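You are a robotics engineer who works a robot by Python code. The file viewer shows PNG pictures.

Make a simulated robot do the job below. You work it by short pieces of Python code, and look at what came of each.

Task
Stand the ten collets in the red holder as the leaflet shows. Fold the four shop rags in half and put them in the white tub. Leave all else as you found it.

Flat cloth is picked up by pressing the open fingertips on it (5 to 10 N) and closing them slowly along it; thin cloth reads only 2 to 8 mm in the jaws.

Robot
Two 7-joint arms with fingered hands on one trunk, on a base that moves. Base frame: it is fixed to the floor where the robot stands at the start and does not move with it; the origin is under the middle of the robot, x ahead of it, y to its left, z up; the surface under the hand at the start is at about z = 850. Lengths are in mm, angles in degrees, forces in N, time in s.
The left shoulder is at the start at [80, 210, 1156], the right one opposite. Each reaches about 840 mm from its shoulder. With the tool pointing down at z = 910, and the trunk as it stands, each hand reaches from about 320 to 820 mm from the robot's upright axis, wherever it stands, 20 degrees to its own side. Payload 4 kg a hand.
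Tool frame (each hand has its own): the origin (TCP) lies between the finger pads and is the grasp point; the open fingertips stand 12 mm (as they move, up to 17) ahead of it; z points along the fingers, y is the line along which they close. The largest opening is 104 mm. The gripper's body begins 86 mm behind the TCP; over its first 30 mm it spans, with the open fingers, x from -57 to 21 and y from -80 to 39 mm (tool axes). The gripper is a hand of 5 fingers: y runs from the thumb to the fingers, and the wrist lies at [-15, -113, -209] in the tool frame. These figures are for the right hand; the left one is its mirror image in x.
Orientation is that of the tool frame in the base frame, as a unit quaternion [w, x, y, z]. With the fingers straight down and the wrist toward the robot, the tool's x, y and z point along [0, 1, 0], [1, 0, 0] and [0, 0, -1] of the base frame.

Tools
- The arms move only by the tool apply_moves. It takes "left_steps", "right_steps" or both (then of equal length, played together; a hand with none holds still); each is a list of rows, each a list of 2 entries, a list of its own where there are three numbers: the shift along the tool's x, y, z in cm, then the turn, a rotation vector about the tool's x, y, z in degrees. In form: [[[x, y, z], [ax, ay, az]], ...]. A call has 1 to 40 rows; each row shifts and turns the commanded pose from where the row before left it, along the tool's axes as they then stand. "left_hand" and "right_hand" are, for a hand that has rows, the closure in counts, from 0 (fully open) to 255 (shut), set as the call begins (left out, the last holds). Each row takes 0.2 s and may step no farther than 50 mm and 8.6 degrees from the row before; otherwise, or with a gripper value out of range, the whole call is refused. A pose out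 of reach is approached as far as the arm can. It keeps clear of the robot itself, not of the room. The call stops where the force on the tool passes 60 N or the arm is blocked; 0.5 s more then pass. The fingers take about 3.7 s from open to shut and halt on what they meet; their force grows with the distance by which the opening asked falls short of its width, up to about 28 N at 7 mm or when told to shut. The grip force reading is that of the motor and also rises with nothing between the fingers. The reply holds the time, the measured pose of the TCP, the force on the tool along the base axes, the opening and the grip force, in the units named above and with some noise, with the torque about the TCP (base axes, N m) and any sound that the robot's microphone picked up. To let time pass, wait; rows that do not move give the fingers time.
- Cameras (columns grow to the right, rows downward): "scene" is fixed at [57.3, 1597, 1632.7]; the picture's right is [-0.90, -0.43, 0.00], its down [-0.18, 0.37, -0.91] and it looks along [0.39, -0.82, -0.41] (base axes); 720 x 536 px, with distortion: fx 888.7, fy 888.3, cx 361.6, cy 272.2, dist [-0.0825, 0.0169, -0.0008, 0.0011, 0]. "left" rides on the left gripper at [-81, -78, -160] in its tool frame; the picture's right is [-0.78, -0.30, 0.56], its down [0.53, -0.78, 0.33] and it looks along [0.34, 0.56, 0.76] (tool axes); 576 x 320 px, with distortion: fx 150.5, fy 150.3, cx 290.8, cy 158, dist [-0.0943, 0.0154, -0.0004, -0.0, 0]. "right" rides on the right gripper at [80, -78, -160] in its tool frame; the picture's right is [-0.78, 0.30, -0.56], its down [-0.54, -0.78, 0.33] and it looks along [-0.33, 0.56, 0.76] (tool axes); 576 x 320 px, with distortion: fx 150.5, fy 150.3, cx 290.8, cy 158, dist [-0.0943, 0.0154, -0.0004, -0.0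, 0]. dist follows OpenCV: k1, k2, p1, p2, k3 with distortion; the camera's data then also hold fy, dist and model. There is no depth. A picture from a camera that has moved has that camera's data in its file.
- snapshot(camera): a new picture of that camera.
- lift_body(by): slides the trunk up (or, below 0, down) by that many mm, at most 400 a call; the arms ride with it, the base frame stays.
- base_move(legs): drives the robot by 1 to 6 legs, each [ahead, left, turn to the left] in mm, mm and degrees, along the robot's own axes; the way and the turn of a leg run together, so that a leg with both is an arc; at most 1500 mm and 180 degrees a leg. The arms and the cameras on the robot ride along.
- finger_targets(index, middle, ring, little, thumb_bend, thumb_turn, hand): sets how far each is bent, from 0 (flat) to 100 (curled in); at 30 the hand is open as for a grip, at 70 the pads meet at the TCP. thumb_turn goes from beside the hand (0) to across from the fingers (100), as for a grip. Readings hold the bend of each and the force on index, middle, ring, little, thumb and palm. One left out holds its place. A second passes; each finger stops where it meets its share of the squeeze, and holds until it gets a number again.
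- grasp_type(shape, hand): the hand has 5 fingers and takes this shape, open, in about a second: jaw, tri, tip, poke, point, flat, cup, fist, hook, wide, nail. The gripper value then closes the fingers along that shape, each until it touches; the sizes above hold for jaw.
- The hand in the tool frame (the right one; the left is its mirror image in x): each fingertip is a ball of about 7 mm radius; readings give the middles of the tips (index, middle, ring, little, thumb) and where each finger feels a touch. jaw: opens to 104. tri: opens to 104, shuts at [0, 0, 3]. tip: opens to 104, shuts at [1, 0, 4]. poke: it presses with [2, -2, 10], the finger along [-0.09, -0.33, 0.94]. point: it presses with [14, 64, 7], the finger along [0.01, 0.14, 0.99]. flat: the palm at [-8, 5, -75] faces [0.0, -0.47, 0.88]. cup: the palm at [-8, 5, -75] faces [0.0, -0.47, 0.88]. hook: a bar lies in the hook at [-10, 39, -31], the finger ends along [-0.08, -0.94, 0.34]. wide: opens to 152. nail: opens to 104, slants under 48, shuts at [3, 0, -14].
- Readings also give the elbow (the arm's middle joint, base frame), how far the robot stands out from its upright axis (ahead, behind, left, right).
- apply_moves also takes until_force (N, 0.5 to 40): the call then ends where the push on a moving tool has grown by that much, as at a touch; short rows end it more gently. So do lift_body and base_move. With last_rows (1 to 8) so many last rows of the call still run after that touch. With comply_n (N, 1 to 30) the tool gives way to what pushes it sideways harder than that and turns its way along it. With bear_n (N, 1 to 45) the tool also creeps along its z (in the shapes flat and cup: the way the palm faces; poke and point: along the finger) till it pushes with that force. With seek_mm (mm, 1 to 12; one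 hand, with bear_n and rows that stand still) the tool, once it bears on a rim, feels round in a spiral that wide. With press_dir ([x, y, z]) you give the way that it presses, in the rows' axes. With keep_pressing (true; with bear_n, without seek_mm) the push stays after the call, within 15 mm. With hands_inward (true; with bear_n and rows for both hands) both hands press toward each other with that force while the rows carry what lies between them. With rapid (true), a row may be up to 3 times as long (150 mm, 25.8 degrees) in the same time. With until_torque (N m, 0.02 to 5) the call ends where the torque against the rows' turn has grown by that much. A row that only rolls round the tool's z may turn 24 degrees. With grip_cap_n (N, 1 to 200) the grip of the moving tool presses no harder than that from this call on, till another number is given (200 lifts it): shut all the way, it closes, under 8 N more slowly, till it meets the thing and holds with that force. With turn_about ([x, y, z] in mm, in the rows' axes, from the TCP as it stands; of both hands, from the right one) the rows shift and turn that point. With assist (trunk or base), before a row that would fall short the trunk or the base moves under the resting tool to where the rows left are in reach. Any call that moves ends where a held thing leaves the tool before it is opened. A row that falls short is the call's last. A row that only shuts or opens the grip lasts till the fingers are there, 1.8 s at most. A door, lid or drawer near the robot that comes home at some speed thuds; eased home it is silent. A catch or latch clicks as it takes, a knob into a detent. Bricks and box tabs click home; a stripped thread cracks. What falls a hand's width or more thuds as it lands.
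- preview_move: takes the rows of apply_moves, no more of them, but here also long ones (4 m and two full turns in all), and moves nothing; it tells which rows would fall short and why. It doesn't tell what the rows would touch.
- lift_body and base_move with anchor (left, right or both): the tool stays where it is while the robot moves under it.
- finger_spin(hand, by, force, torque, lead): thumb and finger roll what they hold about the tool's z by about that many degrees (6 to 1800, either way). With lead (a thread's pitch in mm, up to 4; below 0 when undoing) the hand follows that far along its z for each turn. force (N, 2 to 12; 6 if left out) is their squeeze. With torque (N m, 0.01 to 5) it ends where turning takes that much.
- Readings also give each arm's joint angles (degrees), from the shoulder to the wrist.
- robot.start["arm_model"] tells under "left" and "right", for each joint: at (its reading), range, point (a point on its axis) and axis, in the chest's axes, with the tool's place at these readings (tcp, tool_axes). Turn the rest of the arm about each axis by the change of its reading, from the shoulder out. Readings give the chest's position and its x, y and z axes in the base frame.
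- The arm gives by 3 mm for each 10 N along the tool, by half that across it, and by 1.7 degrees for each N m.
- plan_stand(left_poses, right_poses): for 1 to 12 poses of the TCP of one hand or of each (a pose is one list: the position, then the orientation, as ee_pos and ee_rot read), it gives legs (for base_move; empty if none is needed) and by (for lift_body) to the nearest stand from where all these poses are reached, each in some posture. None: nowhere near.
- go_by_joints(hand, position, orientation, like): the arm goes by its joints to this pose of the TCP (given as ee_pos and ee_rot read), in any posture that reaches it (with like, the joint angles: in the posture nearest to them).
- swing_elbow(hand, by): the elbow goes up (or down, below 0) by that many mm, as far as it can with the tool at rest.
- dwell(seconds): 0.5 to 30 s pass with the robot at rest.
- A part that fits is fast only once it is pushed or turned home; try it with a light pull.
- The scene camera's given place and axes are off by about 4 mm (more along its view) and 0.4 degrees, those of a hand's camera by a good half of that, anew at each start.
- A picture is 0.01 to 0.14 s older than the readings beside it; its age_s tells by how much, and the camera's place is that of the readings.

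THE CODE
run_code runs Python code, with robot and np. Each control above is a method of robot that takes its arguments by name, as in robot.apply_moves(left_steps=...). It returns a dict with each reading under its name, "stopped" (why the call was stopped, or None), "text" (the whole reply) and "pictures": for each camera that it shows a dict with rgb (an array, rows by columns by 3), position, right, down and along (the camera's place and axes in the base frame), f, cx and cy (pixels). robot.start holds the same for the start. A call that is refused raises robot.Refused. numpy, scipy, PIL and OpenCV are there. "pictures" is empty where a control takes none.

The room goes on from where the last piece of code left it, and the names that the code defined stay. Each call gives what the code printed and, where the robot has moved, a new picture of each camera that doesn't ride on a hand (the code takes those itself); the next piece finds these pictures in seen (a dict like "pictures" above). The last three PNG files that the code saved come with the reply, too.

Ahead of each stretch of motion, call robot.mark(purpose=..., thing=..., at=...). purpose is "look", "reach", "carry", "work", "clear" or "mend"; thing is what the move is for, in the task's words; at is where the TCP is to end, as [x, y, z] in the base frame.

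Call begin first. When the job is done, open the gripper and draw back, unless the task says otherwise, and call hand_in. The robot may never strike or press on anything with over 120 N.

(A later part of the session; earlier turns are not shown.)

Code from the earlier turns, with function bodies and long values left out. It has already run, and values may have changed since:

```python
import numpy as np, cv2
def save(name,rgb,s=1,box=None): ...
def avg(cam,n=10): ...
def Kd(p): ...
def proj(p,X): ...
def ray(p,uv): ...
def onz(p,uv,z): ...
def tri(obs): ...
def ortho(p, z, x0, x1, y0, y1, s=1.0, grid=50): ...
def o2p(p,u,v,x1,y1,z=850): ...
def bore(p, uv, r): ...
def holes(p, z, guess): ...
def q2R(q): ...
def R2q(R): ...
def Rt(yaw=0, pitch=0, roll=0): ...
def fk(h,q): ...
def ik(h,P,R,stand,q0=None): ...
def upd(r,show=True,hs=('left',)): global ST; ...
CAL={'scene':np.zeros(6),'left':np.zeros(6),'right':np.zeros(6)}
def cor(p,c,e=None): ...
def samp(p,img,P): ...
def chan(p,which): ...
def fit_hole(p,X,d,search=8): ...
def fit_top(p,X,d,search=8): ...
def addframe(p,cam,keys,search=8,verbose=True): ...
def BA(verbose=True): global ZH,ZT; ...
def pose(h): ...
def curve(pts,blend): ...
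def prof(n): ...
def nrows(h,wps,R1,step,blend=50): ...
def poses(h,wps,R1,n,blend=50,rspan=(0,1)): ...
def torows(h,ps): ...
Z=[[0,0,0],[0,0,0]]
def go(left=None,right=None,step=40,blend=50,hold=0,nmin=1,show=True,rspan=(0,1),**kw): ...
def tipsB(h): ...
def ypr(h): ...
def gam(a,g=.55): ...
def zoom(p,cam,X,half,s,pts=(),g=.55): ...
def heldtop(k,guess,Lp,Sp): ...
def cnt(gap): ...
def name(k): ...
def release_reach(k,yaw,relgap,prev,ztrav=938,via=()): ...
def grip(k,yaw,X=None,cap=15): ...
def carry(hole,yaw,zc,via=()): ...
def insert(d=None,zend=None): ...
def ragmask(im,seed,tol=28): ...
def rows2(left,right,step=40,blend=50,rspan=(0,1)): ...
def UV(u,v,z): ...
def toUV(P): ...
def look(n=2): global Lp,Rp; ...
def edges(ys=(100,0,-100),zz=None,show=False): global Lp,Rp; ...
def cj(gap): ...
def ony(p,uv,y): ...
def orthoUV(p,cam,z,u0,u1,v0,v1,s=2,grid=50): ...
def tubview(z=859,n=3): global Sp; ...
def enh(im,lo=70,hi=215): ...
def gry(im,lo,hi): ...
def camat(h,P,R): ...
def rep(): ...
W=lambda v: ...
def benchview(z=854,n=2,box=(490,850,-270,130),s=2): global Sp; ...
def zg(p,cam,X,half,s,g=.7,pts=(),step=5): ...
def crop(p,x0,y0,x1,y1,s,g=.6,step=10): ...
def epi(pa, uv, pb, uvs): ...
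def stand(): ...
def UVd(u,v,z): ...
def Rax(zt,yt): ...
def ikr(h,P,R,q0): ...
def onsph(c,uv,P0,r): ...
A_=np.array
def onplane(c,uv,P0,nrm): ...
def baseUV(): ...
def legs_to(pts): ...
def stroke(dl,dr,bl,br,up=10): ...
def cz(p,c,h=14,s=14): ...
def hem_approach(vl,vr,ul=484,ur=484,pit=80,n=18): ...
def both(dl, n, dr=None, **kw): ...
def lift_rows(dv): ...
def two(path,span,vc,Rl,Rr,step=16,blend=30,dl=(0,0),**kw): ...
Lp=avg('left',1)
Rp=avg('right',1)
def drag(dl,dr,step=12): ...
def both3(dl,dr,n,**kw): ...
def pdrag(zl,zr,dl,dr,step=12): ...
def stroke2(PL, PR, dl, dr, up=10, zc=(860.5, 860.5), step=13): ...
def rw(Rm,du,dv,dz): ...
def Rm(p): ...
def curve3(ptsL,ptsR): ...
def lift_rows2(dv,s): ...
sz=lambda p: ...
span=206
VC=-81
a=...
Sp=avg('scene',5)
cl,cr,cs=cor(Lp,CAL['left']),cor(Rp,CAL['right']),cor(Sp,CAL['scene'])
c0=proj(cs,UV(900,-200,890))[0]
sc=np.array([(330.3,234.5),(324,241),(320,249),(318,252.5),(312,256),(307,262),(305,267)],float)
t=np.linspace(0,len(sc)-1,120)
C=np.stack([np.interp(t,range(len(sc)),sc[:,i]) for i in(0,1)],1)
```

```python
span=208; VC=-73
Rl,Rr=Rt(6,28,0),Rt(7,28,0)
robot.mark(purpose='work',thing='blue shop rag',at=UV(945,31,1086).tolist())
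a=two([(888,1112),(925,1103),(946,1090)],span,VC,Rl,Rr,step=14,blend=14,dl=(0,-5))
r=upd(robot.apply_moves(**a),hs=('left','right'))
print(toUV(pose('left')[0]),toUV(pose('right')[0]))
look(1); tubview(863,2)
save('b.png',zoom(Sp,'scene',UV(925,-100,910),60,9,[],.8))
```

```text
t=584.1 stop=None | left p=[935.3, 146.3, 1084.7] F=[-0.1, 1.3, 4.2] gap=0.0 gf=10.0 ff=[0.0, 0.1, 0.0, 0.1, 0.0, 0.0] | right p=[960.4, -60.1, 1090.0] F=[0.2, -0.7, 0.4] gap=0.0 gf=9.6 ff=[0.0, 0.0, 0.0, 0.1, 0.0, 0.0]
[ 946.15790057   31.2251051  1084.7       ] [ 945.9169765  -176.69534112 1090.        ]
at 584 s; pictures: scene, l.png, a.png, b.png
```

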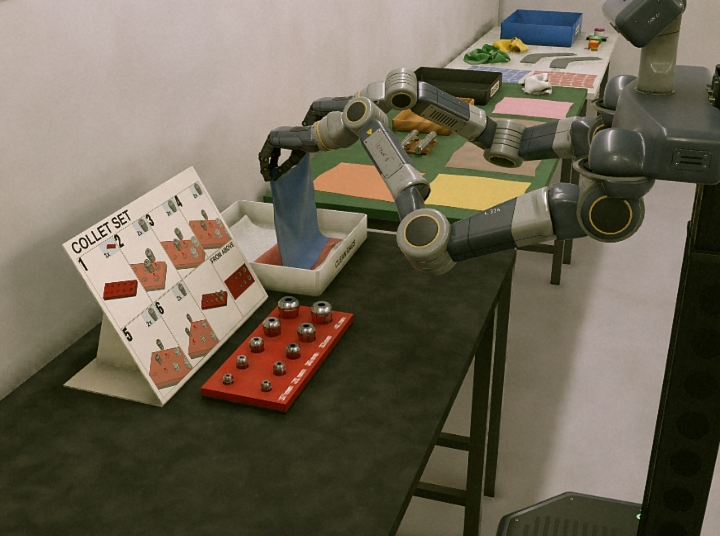

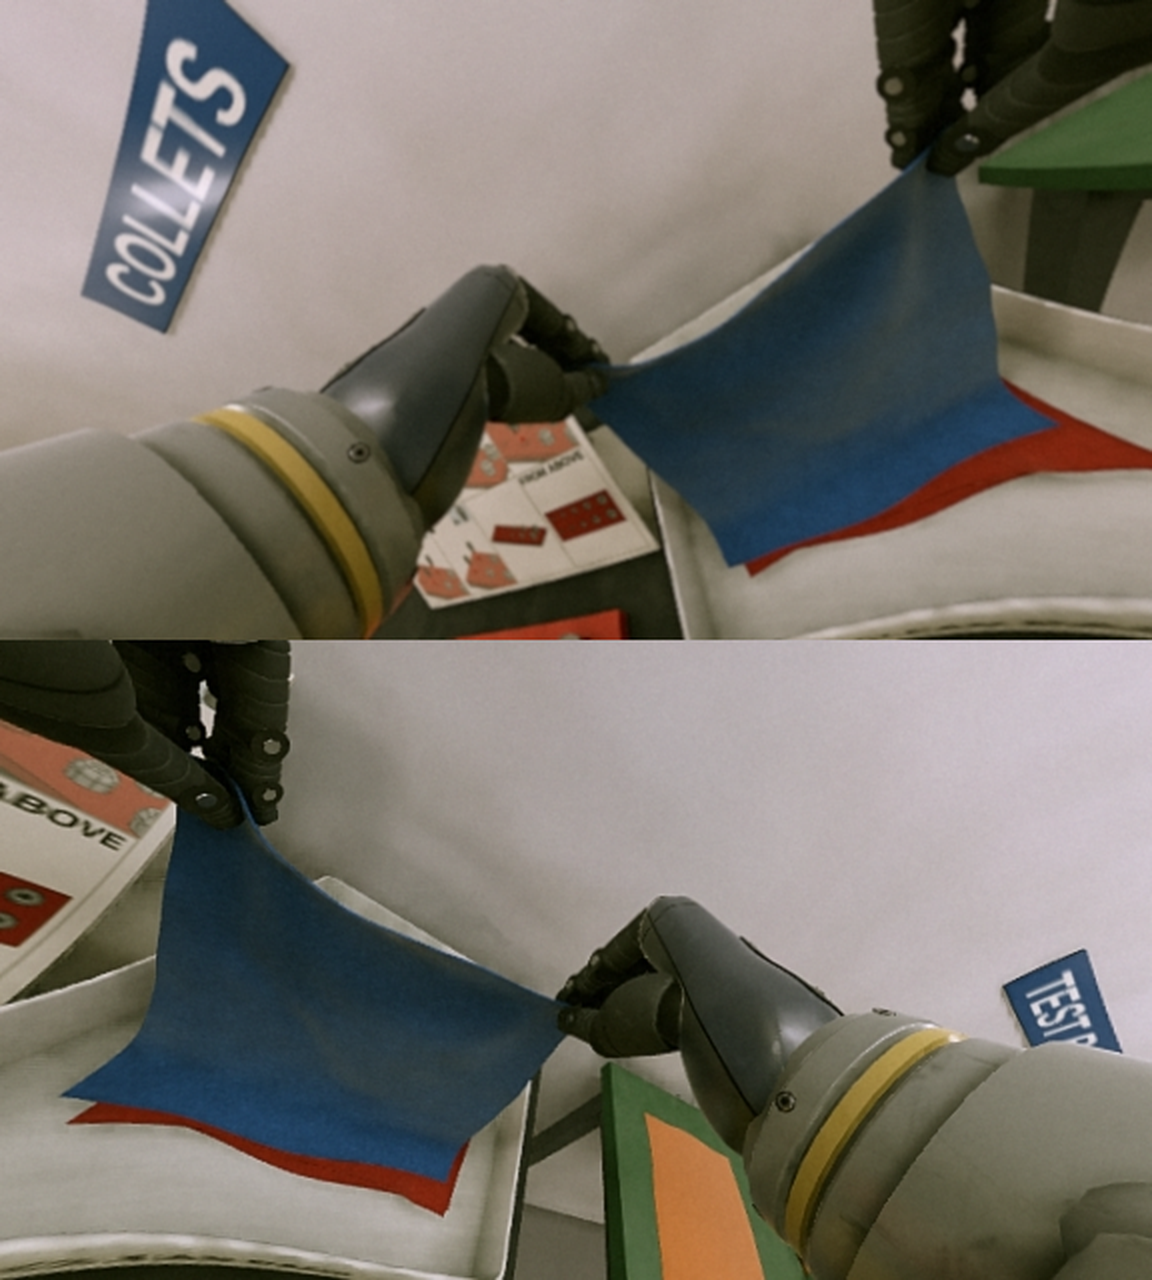

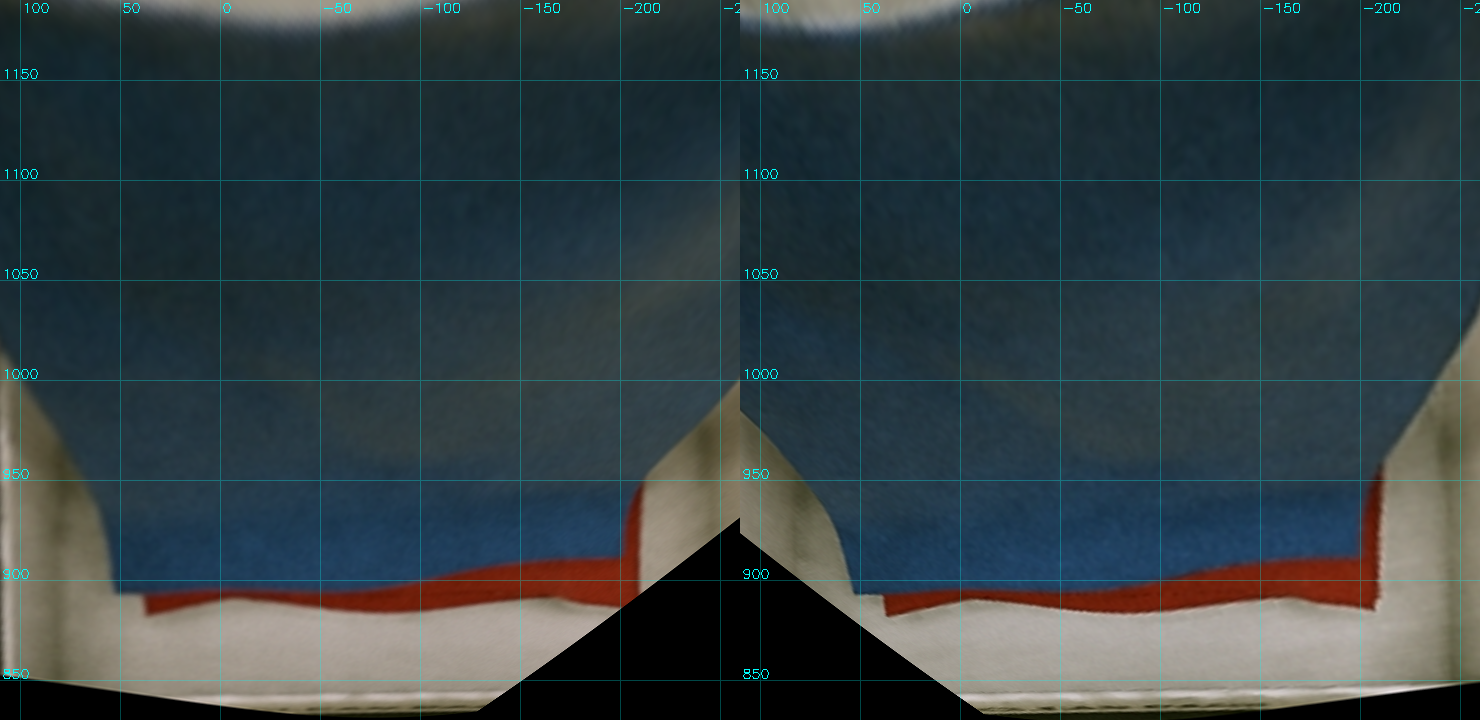

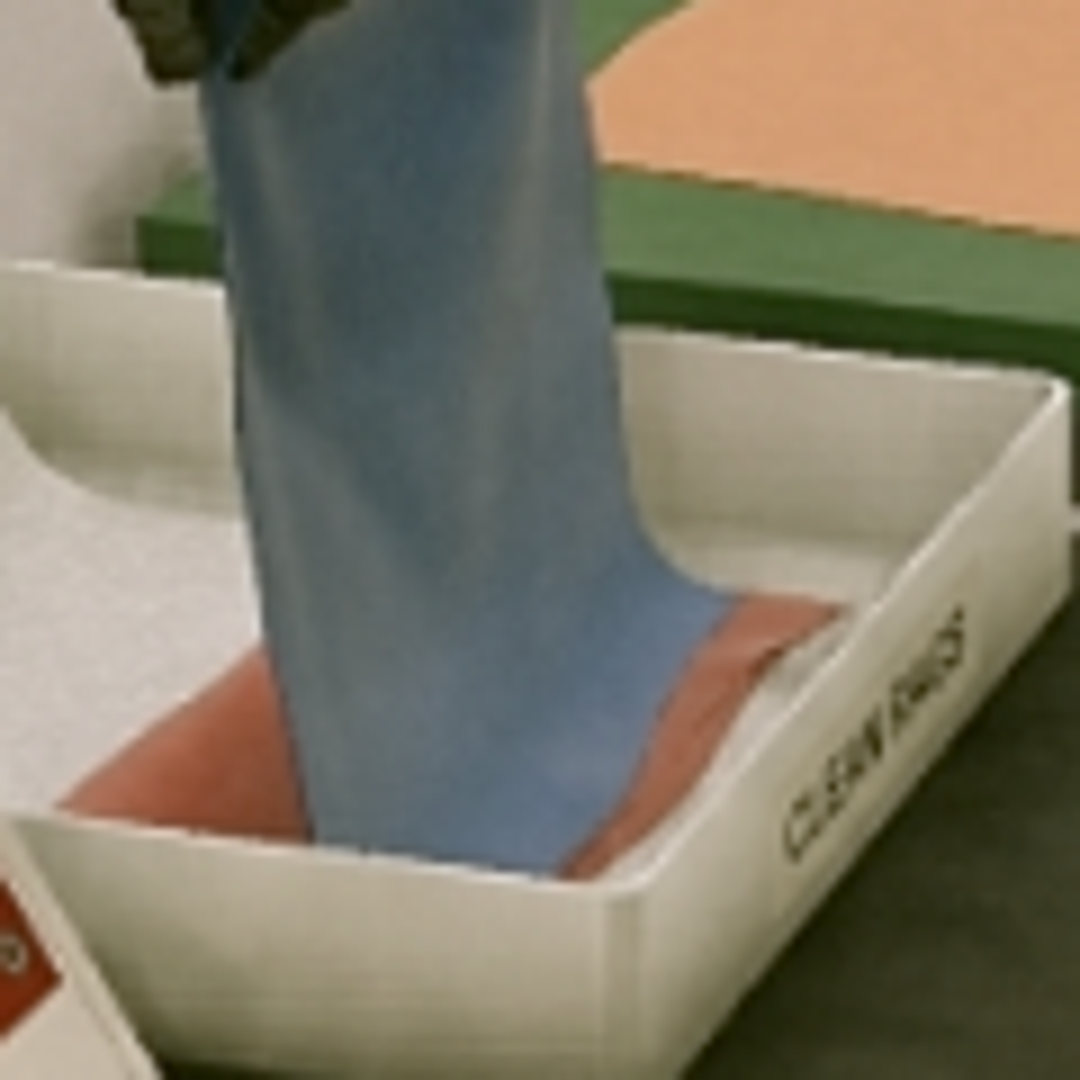

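```python
robot.mark(purpose='work',thing='blue shop rag',at=UV(1003,32,980).tolist())
a=rows2(([UV(976,32,1042),UV(1003,32,980)],Rt(7,26,0)),([UV(982,-176,1049),UV(1017,-176,988)],Rt(10,26,0)),step=16,blend=30)
r=upd(robot.apply_moves(**a),hs=('left','right'))
print(toUV(pose('left')[0]),toUV(pose('right')[0]))
tubview(864,2)
save('b.png',zoom(Sp,'scene',UV(950,-80,900),80,7,[],.9))
```

```text
t=586.8 stop=None | left p=[992.3, 152.9, 980.0] F=[0.4, 2.2, 5.2] gap=0.0 gf=9.6 ff=[0.1, 0.0, 0.0, 0.0, 0.0, 0.1] | right p=[1031.4, -51.5, 987.5] F=[0.1, 0.2, 0.1] gap=0.0 gf=9.8 ff=[0.0, 0.0, 0.1, 0.0, 0.0, 0.1]
[1003.53736888   30.82935713  980.        ] [1017.43582962 -176.8121676   987.5       ]
at 587 s; pictures: scene, l.png, a.png, b.png
```

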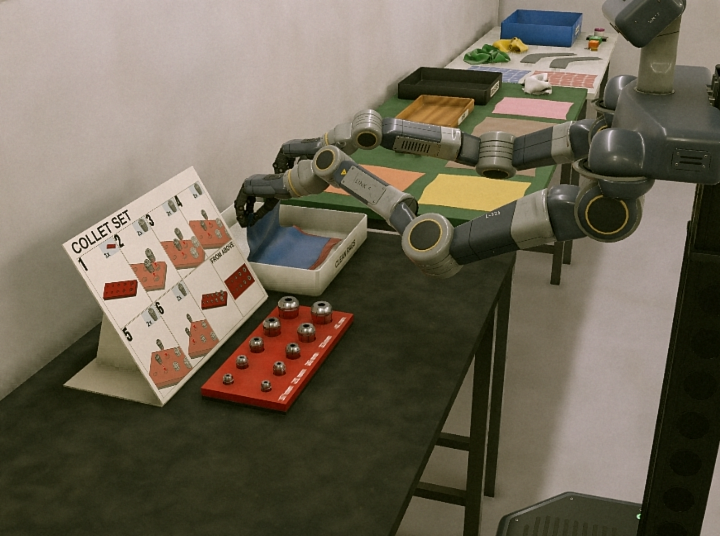

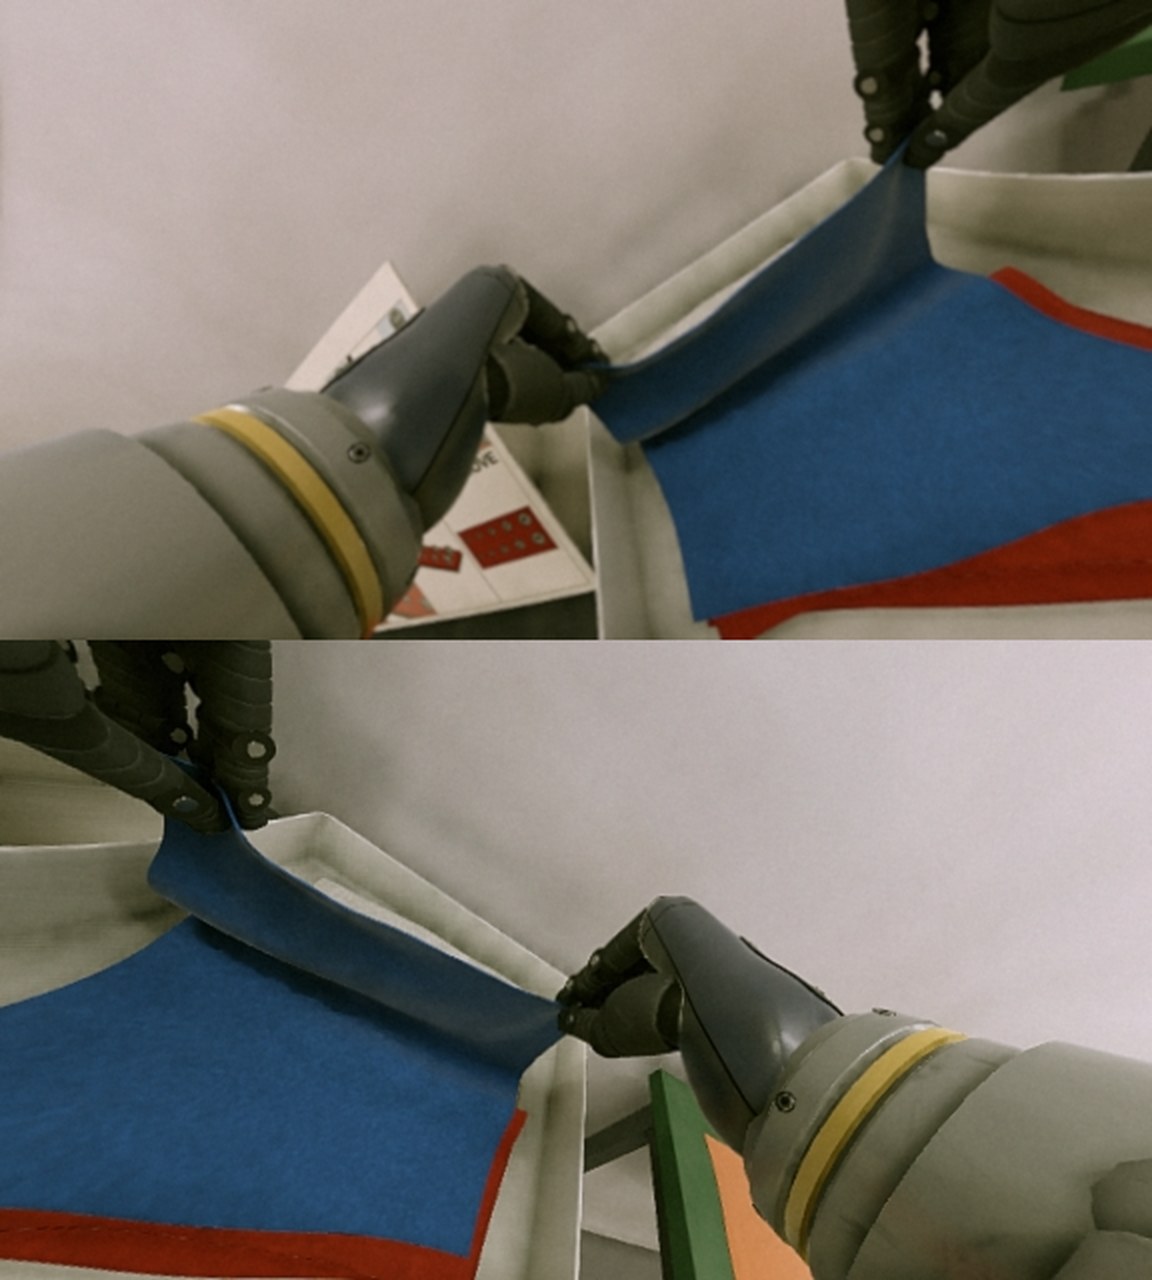

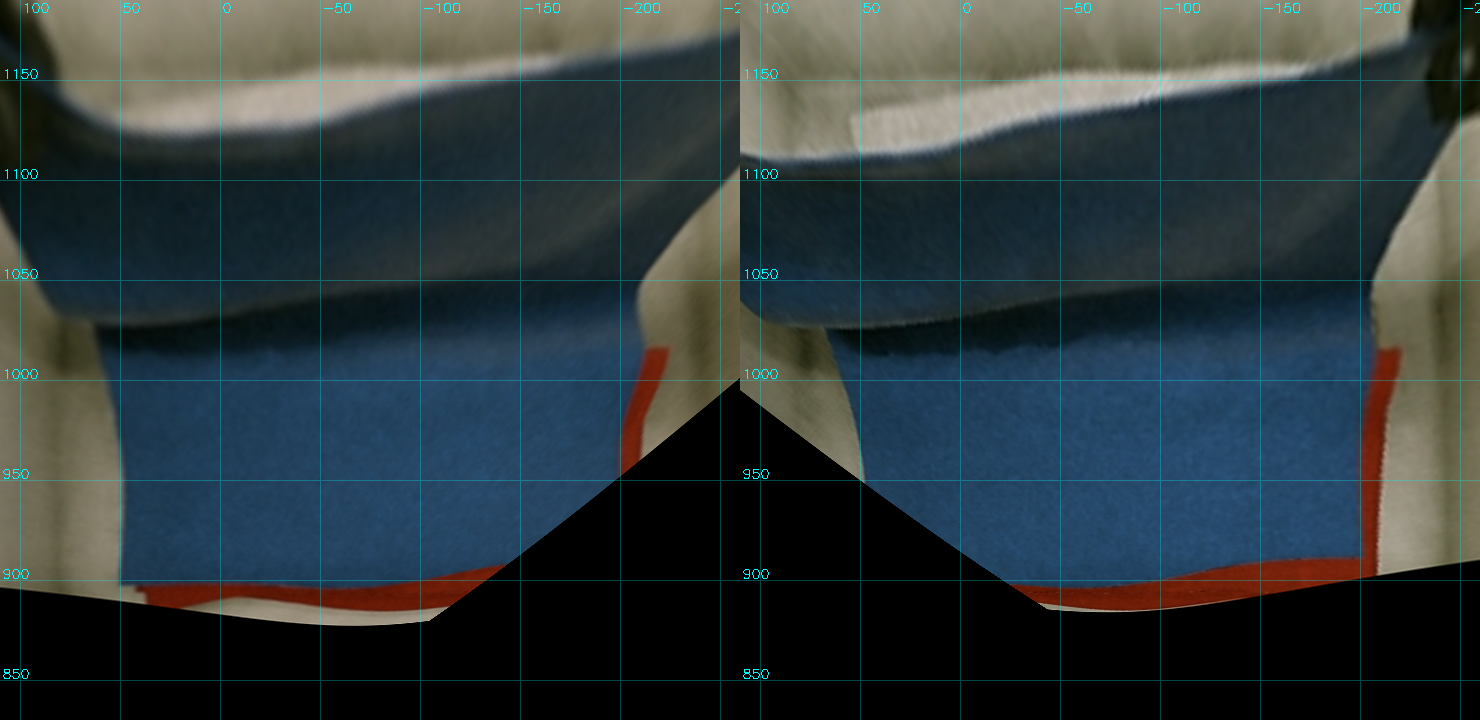

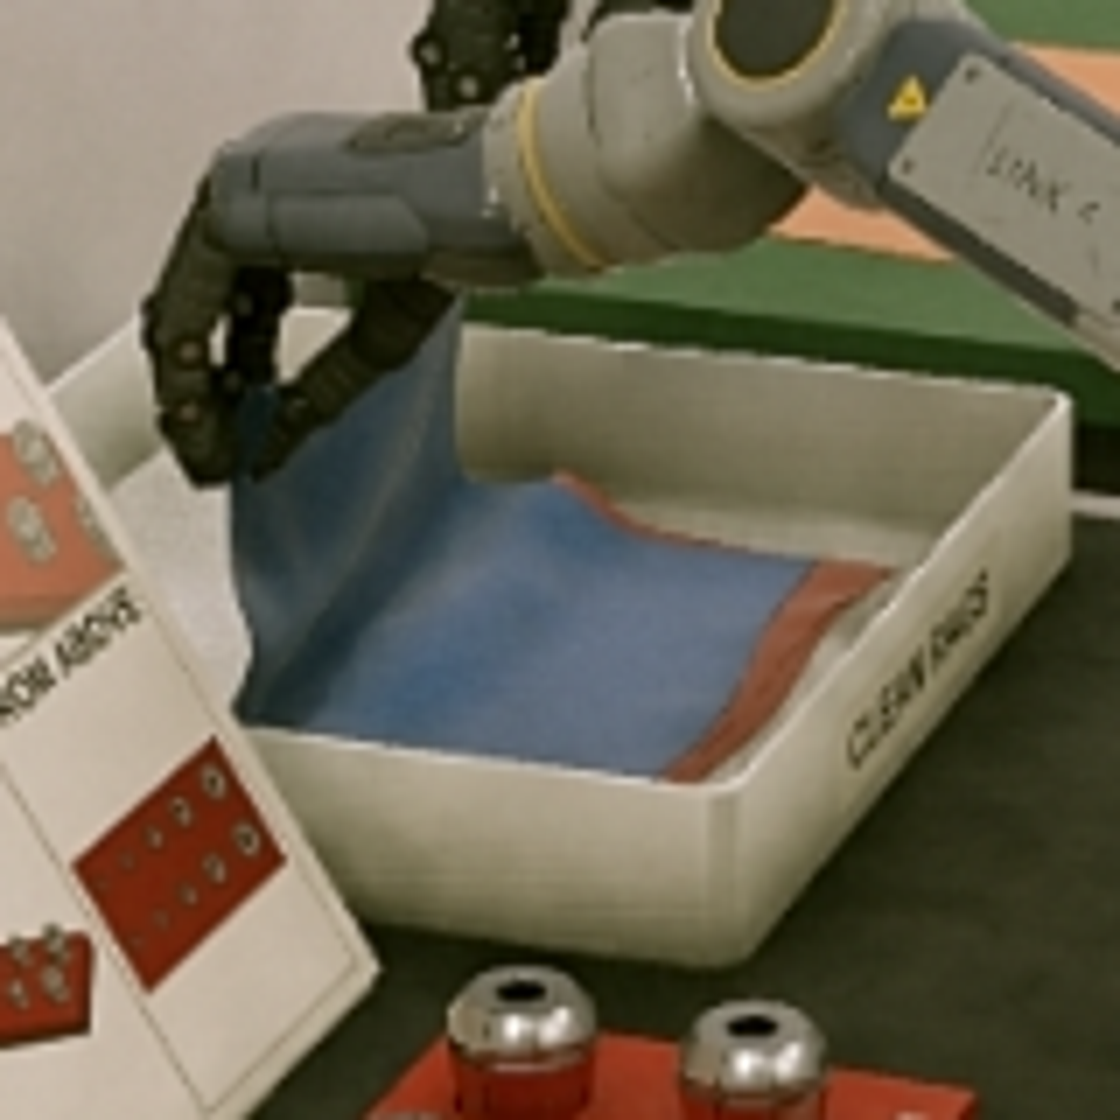

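```python
robot.mark(purpose='work',thing='blue shop rag',at=UV(934,28,888).tolist())
a=rows2(([UV(966,30,964),UV(939,28,920),UV(934,28,888)],Rt(6,23,0)),([UV(974,-179,968),UV(944,-181,922),UV(937,-182,888)],Rt(10,23,0)),step=14,blend=25)
r=upd(robot.apply_moves(**a),hs=('left','right'))
print(toUV(pose('left')[0]),toUV(pose('right')[0])); rep()
tubview(864)
save('b.png',zoom(Sp,'scene',UV(920,-80,900),80,7,[],.9))
save('l.png',np.vstack([gam(Lp['rgb'],.65),gam(Rp['rgb'],.65)]),2)
```

```text
t=589.6 stop=None | left p=[922.8, 141.4, 888.7] F=[-0.4, 0.9, 5.2] gap=0.0 gf=10.0 ff=[0.0, 0.0, 0.0, 0.0, 0.1, 0.0] | right p=[951.1, -66.6, 888.7] F=[0.1, 1.0, 0.0] gap=0.0 gf=10.1 ff=[0.1, 0.0, 0.0, 0.0, 0.0, 0.0]
[933.15391389  27.88499575 888.7       ] [ 935.89414656 -182.01350621  888.7       ]
left M [-0.07, 0.42, 0.04] meanF [0.79, 1.38, 4.62] [[941.0, 19.0, 886.0], [938.0, 38.0, 886.0], [930.0, 27.0, 882.0]]
right M [0.1, 0.07, 0.17] meanF [-0.24, 1.16, 1.16] [[940.0, -176.0, 886.0], [941.0, -193.0, 886.0], [931.0, -183.0, 882.0]]
at 590 s; pictures: scene, a.png, b.png, l.png
```

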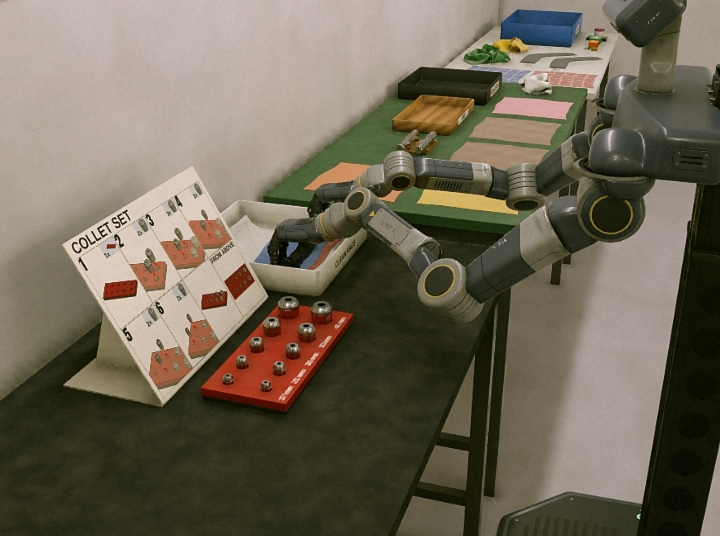

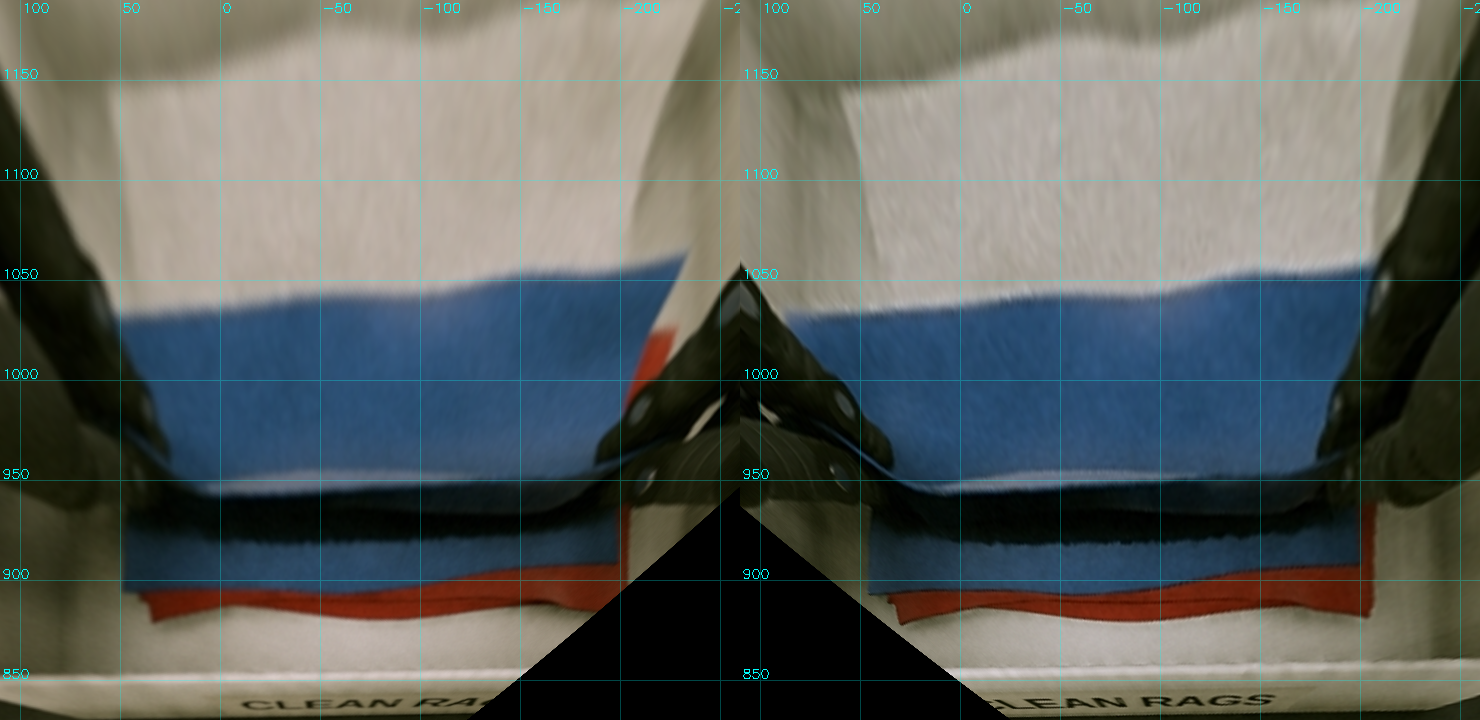

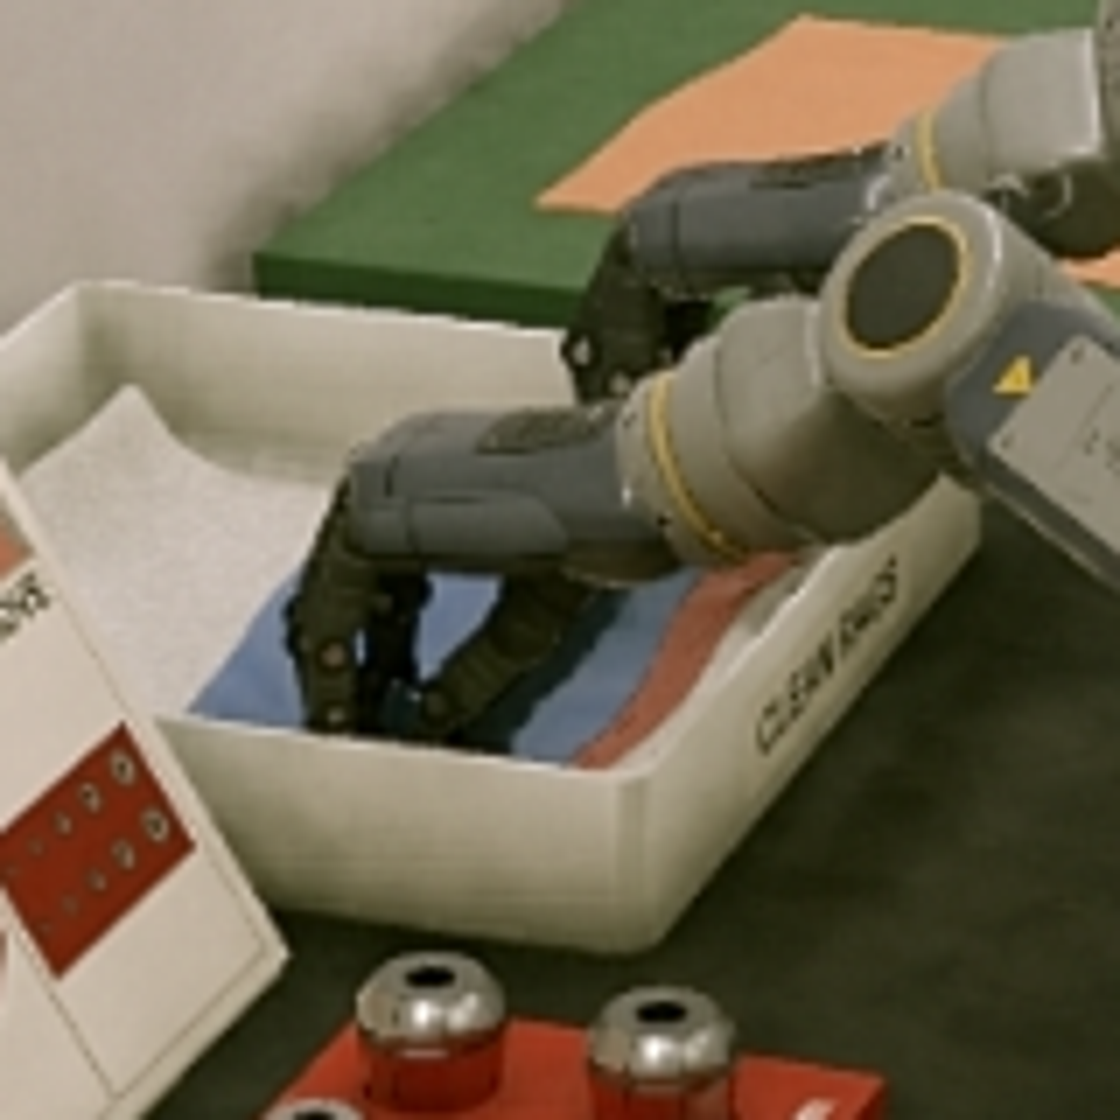

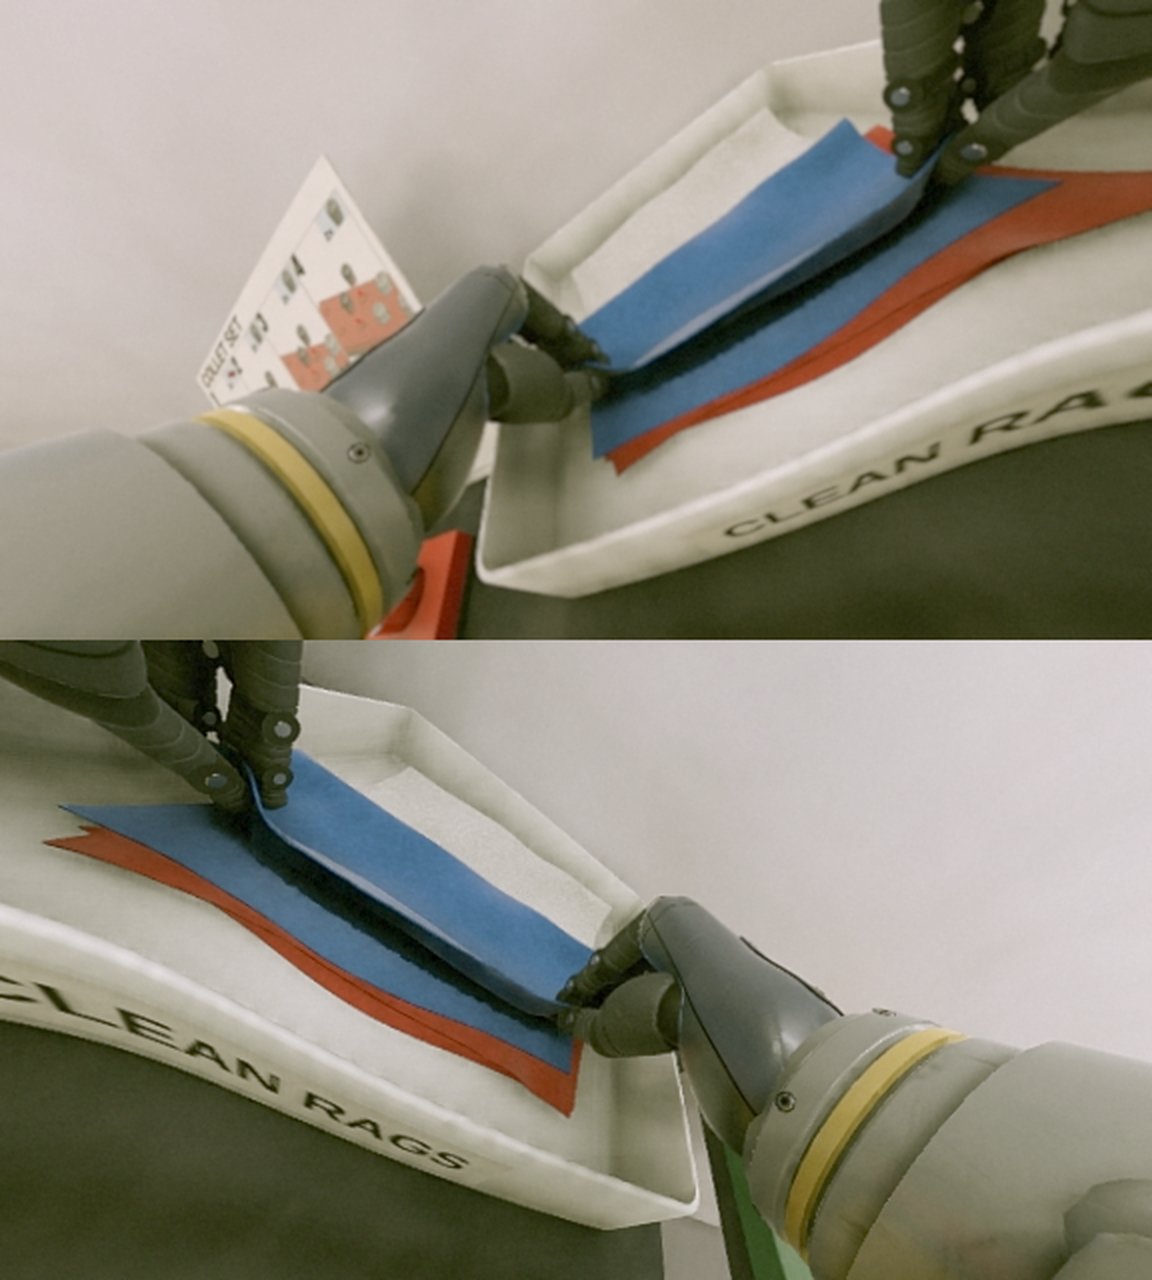

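```python
robot.mark(purpose='clear',thing='blue shop rag',at=UV(880,25,1010).tolist())
pl,pr=toUV(pose('left')[0]),toUV(pose('right')[0])
a=rows2(([UV(pl[0]-31,pl[1],pl[2]+6)],None),([UV(pr[0]-27,pr[1],pr[2]+6)],None),step=9,blend=10)
for k in a: a[k]=[Z]*4+a[k]
r=upd(robot.apply_moves(**a,left_hand=cj(22),right_hand=cj(22),grip_cap_n=200),hs=('left','right'))
tubview(866)
save('b.png',zoom(Sp,'scene',UV(920,-80,900),80,7,[],.9))
save('l.png',np.vstack([gam(Lp['rgb'],.65),gam(Rp['rgb'],.65)]),2)
print(toUV(pose('left')[0]),toUV(pose('right')[0]))
```

```text
t=593.1 stop=None | left p=[892.2, 137.2, 894.1] F=[-1.5, 0.8, 2.0] gap=23.4 gf=0.1 ff=[0.0, 0.0, 0.0, 0.1, 0.1, 0.0] | right p=[924.2, -69.7, 893.9] F=[0.9, -1.5, -0.1] gap=23.0 gf=0.1 ff=[0.0, 0.0, 0.1, 0.0, 0.1, 0.0]
[902.27015041  27.44550382 894.1       ] [ 908.81686011 -181.81211394  893.9       ]
at 593 s; pictures: scene, a.png, b.png, l.png
```

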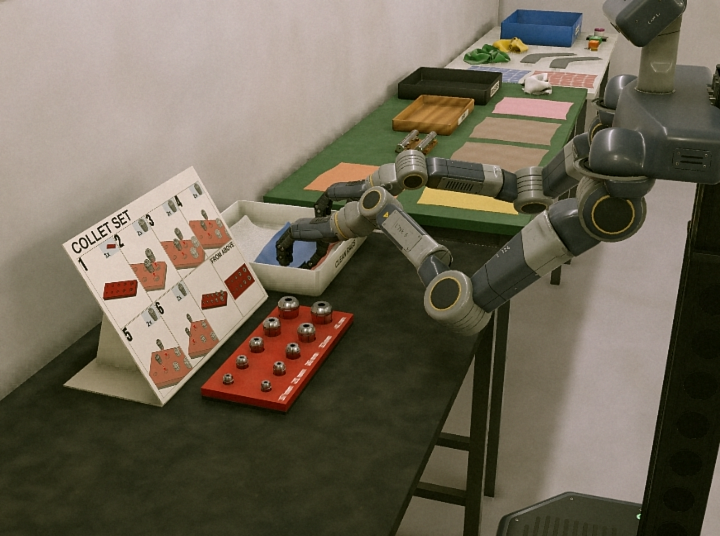

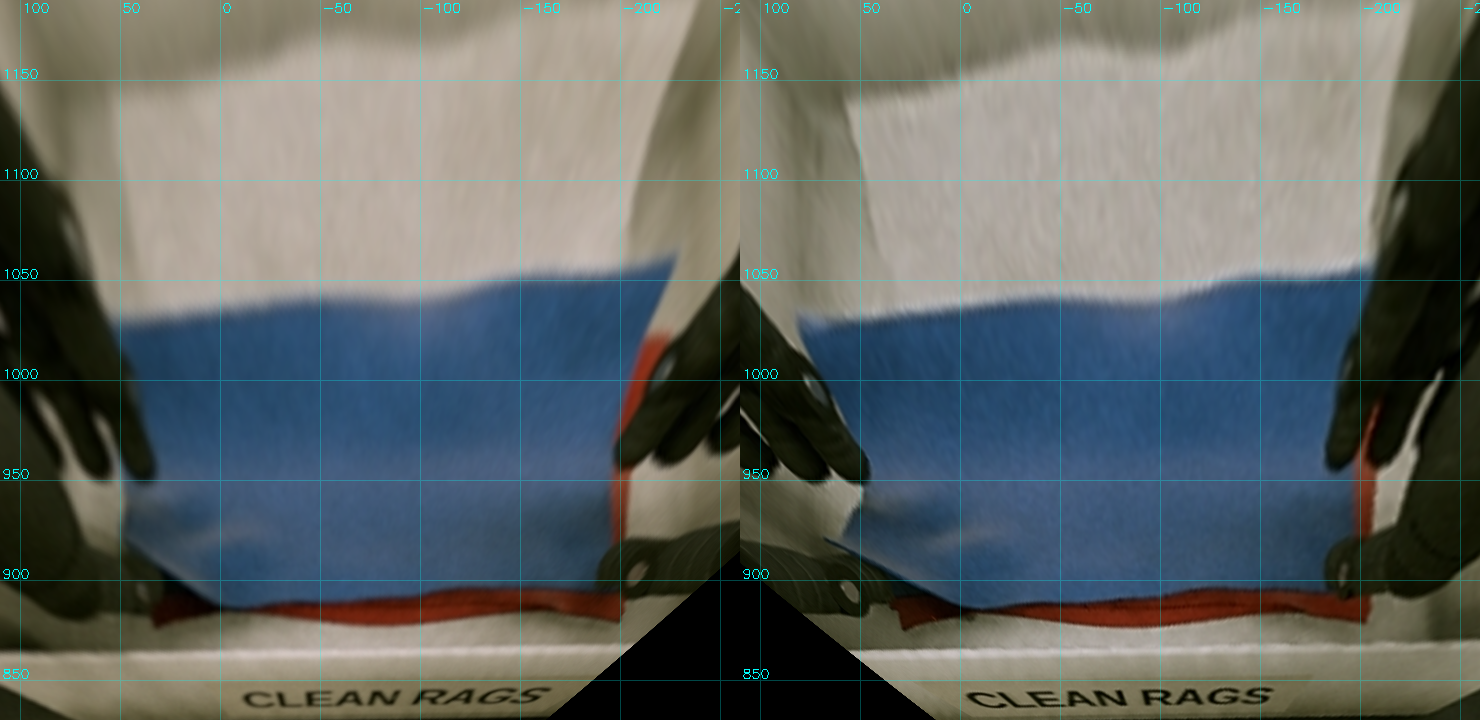

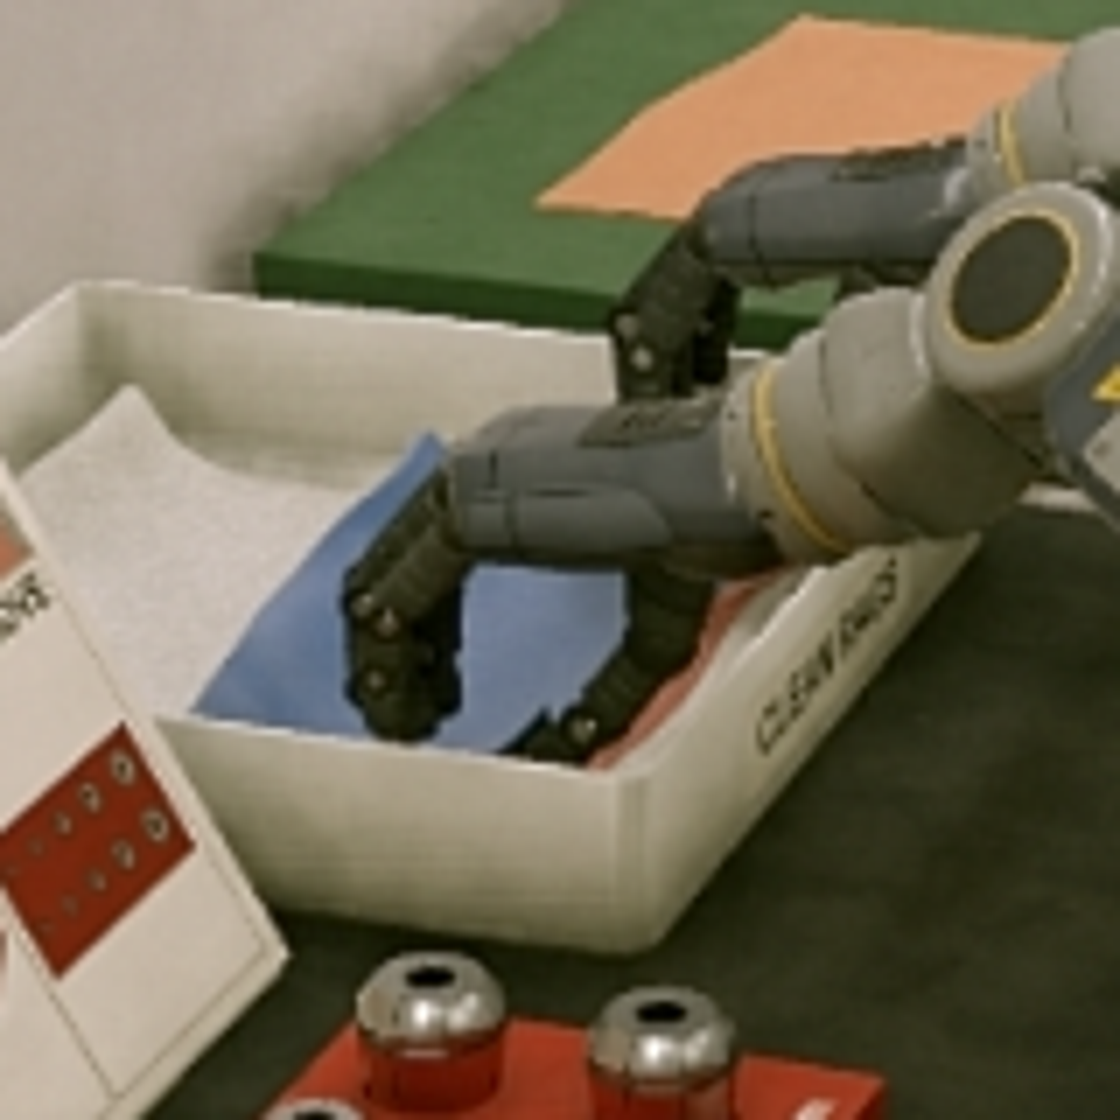

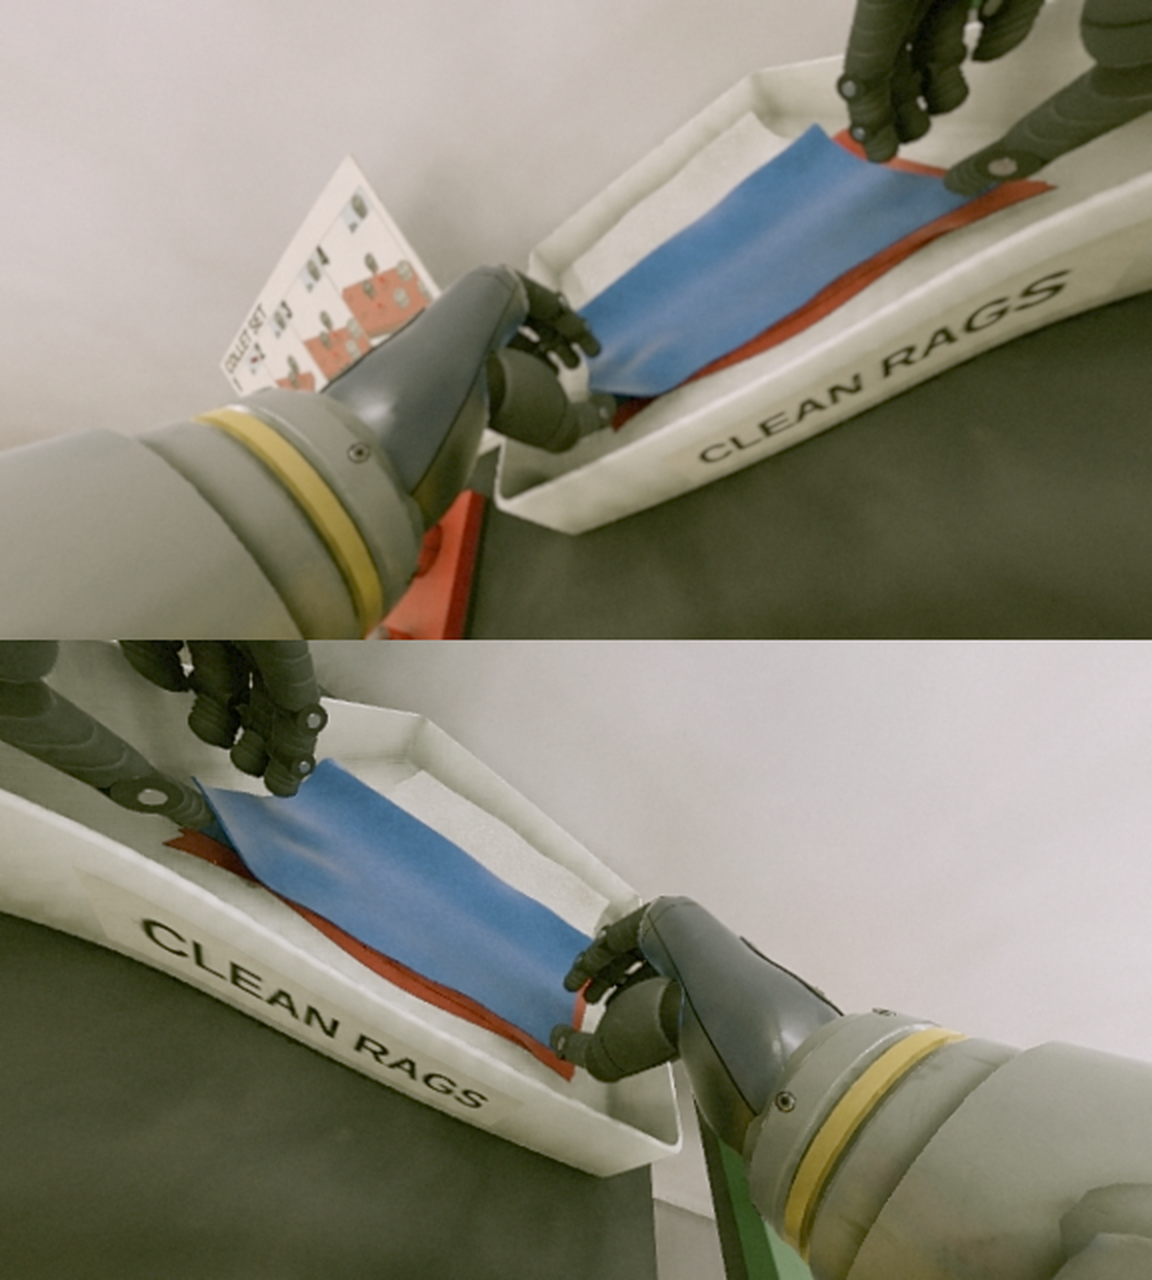

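```python
a={'left_steps':torows('left',poses('left',[UV(887,28,897)],Rt(5,11,0),4,10,(0,.8))),
   'right_steps':torows('right',poses('right',[UV(900,-184,904)],Rt(10,13,0),4,10,(0,.8)))}
r=upd(robot.apply_moves(**a),hs=('left','right'))
look(3)
save('l.png',np.vstack([gam(Lp['rgb'],.65),gam(Rp['rgb'],.65)]),2)
print(toUV(pose('left')[0]),toUV(pose('right')[0]))
```

```text
t=594.3 stop=None | left p=[877.3, 136.3, 898.4] F=[-0.2, 1.1, 3.1] gap=23.4 gf=0.0 ff=[0.0, 0.1, 0.0, 0.0, 0.1, 0.0] | right p=[915.7, -73.2, 904.8] F=[0.0, 1.0, 0.1] gap=23.0 gf=0.0 ff=[0.0, 0.0, 0.0, 0.0, 0.1, 0.0]
[887.37153034  28.3680655  898.4       ] [ 899.95367512 -184.25013606  904.8       ]
at 594 s; pictures: scene, l.png
```

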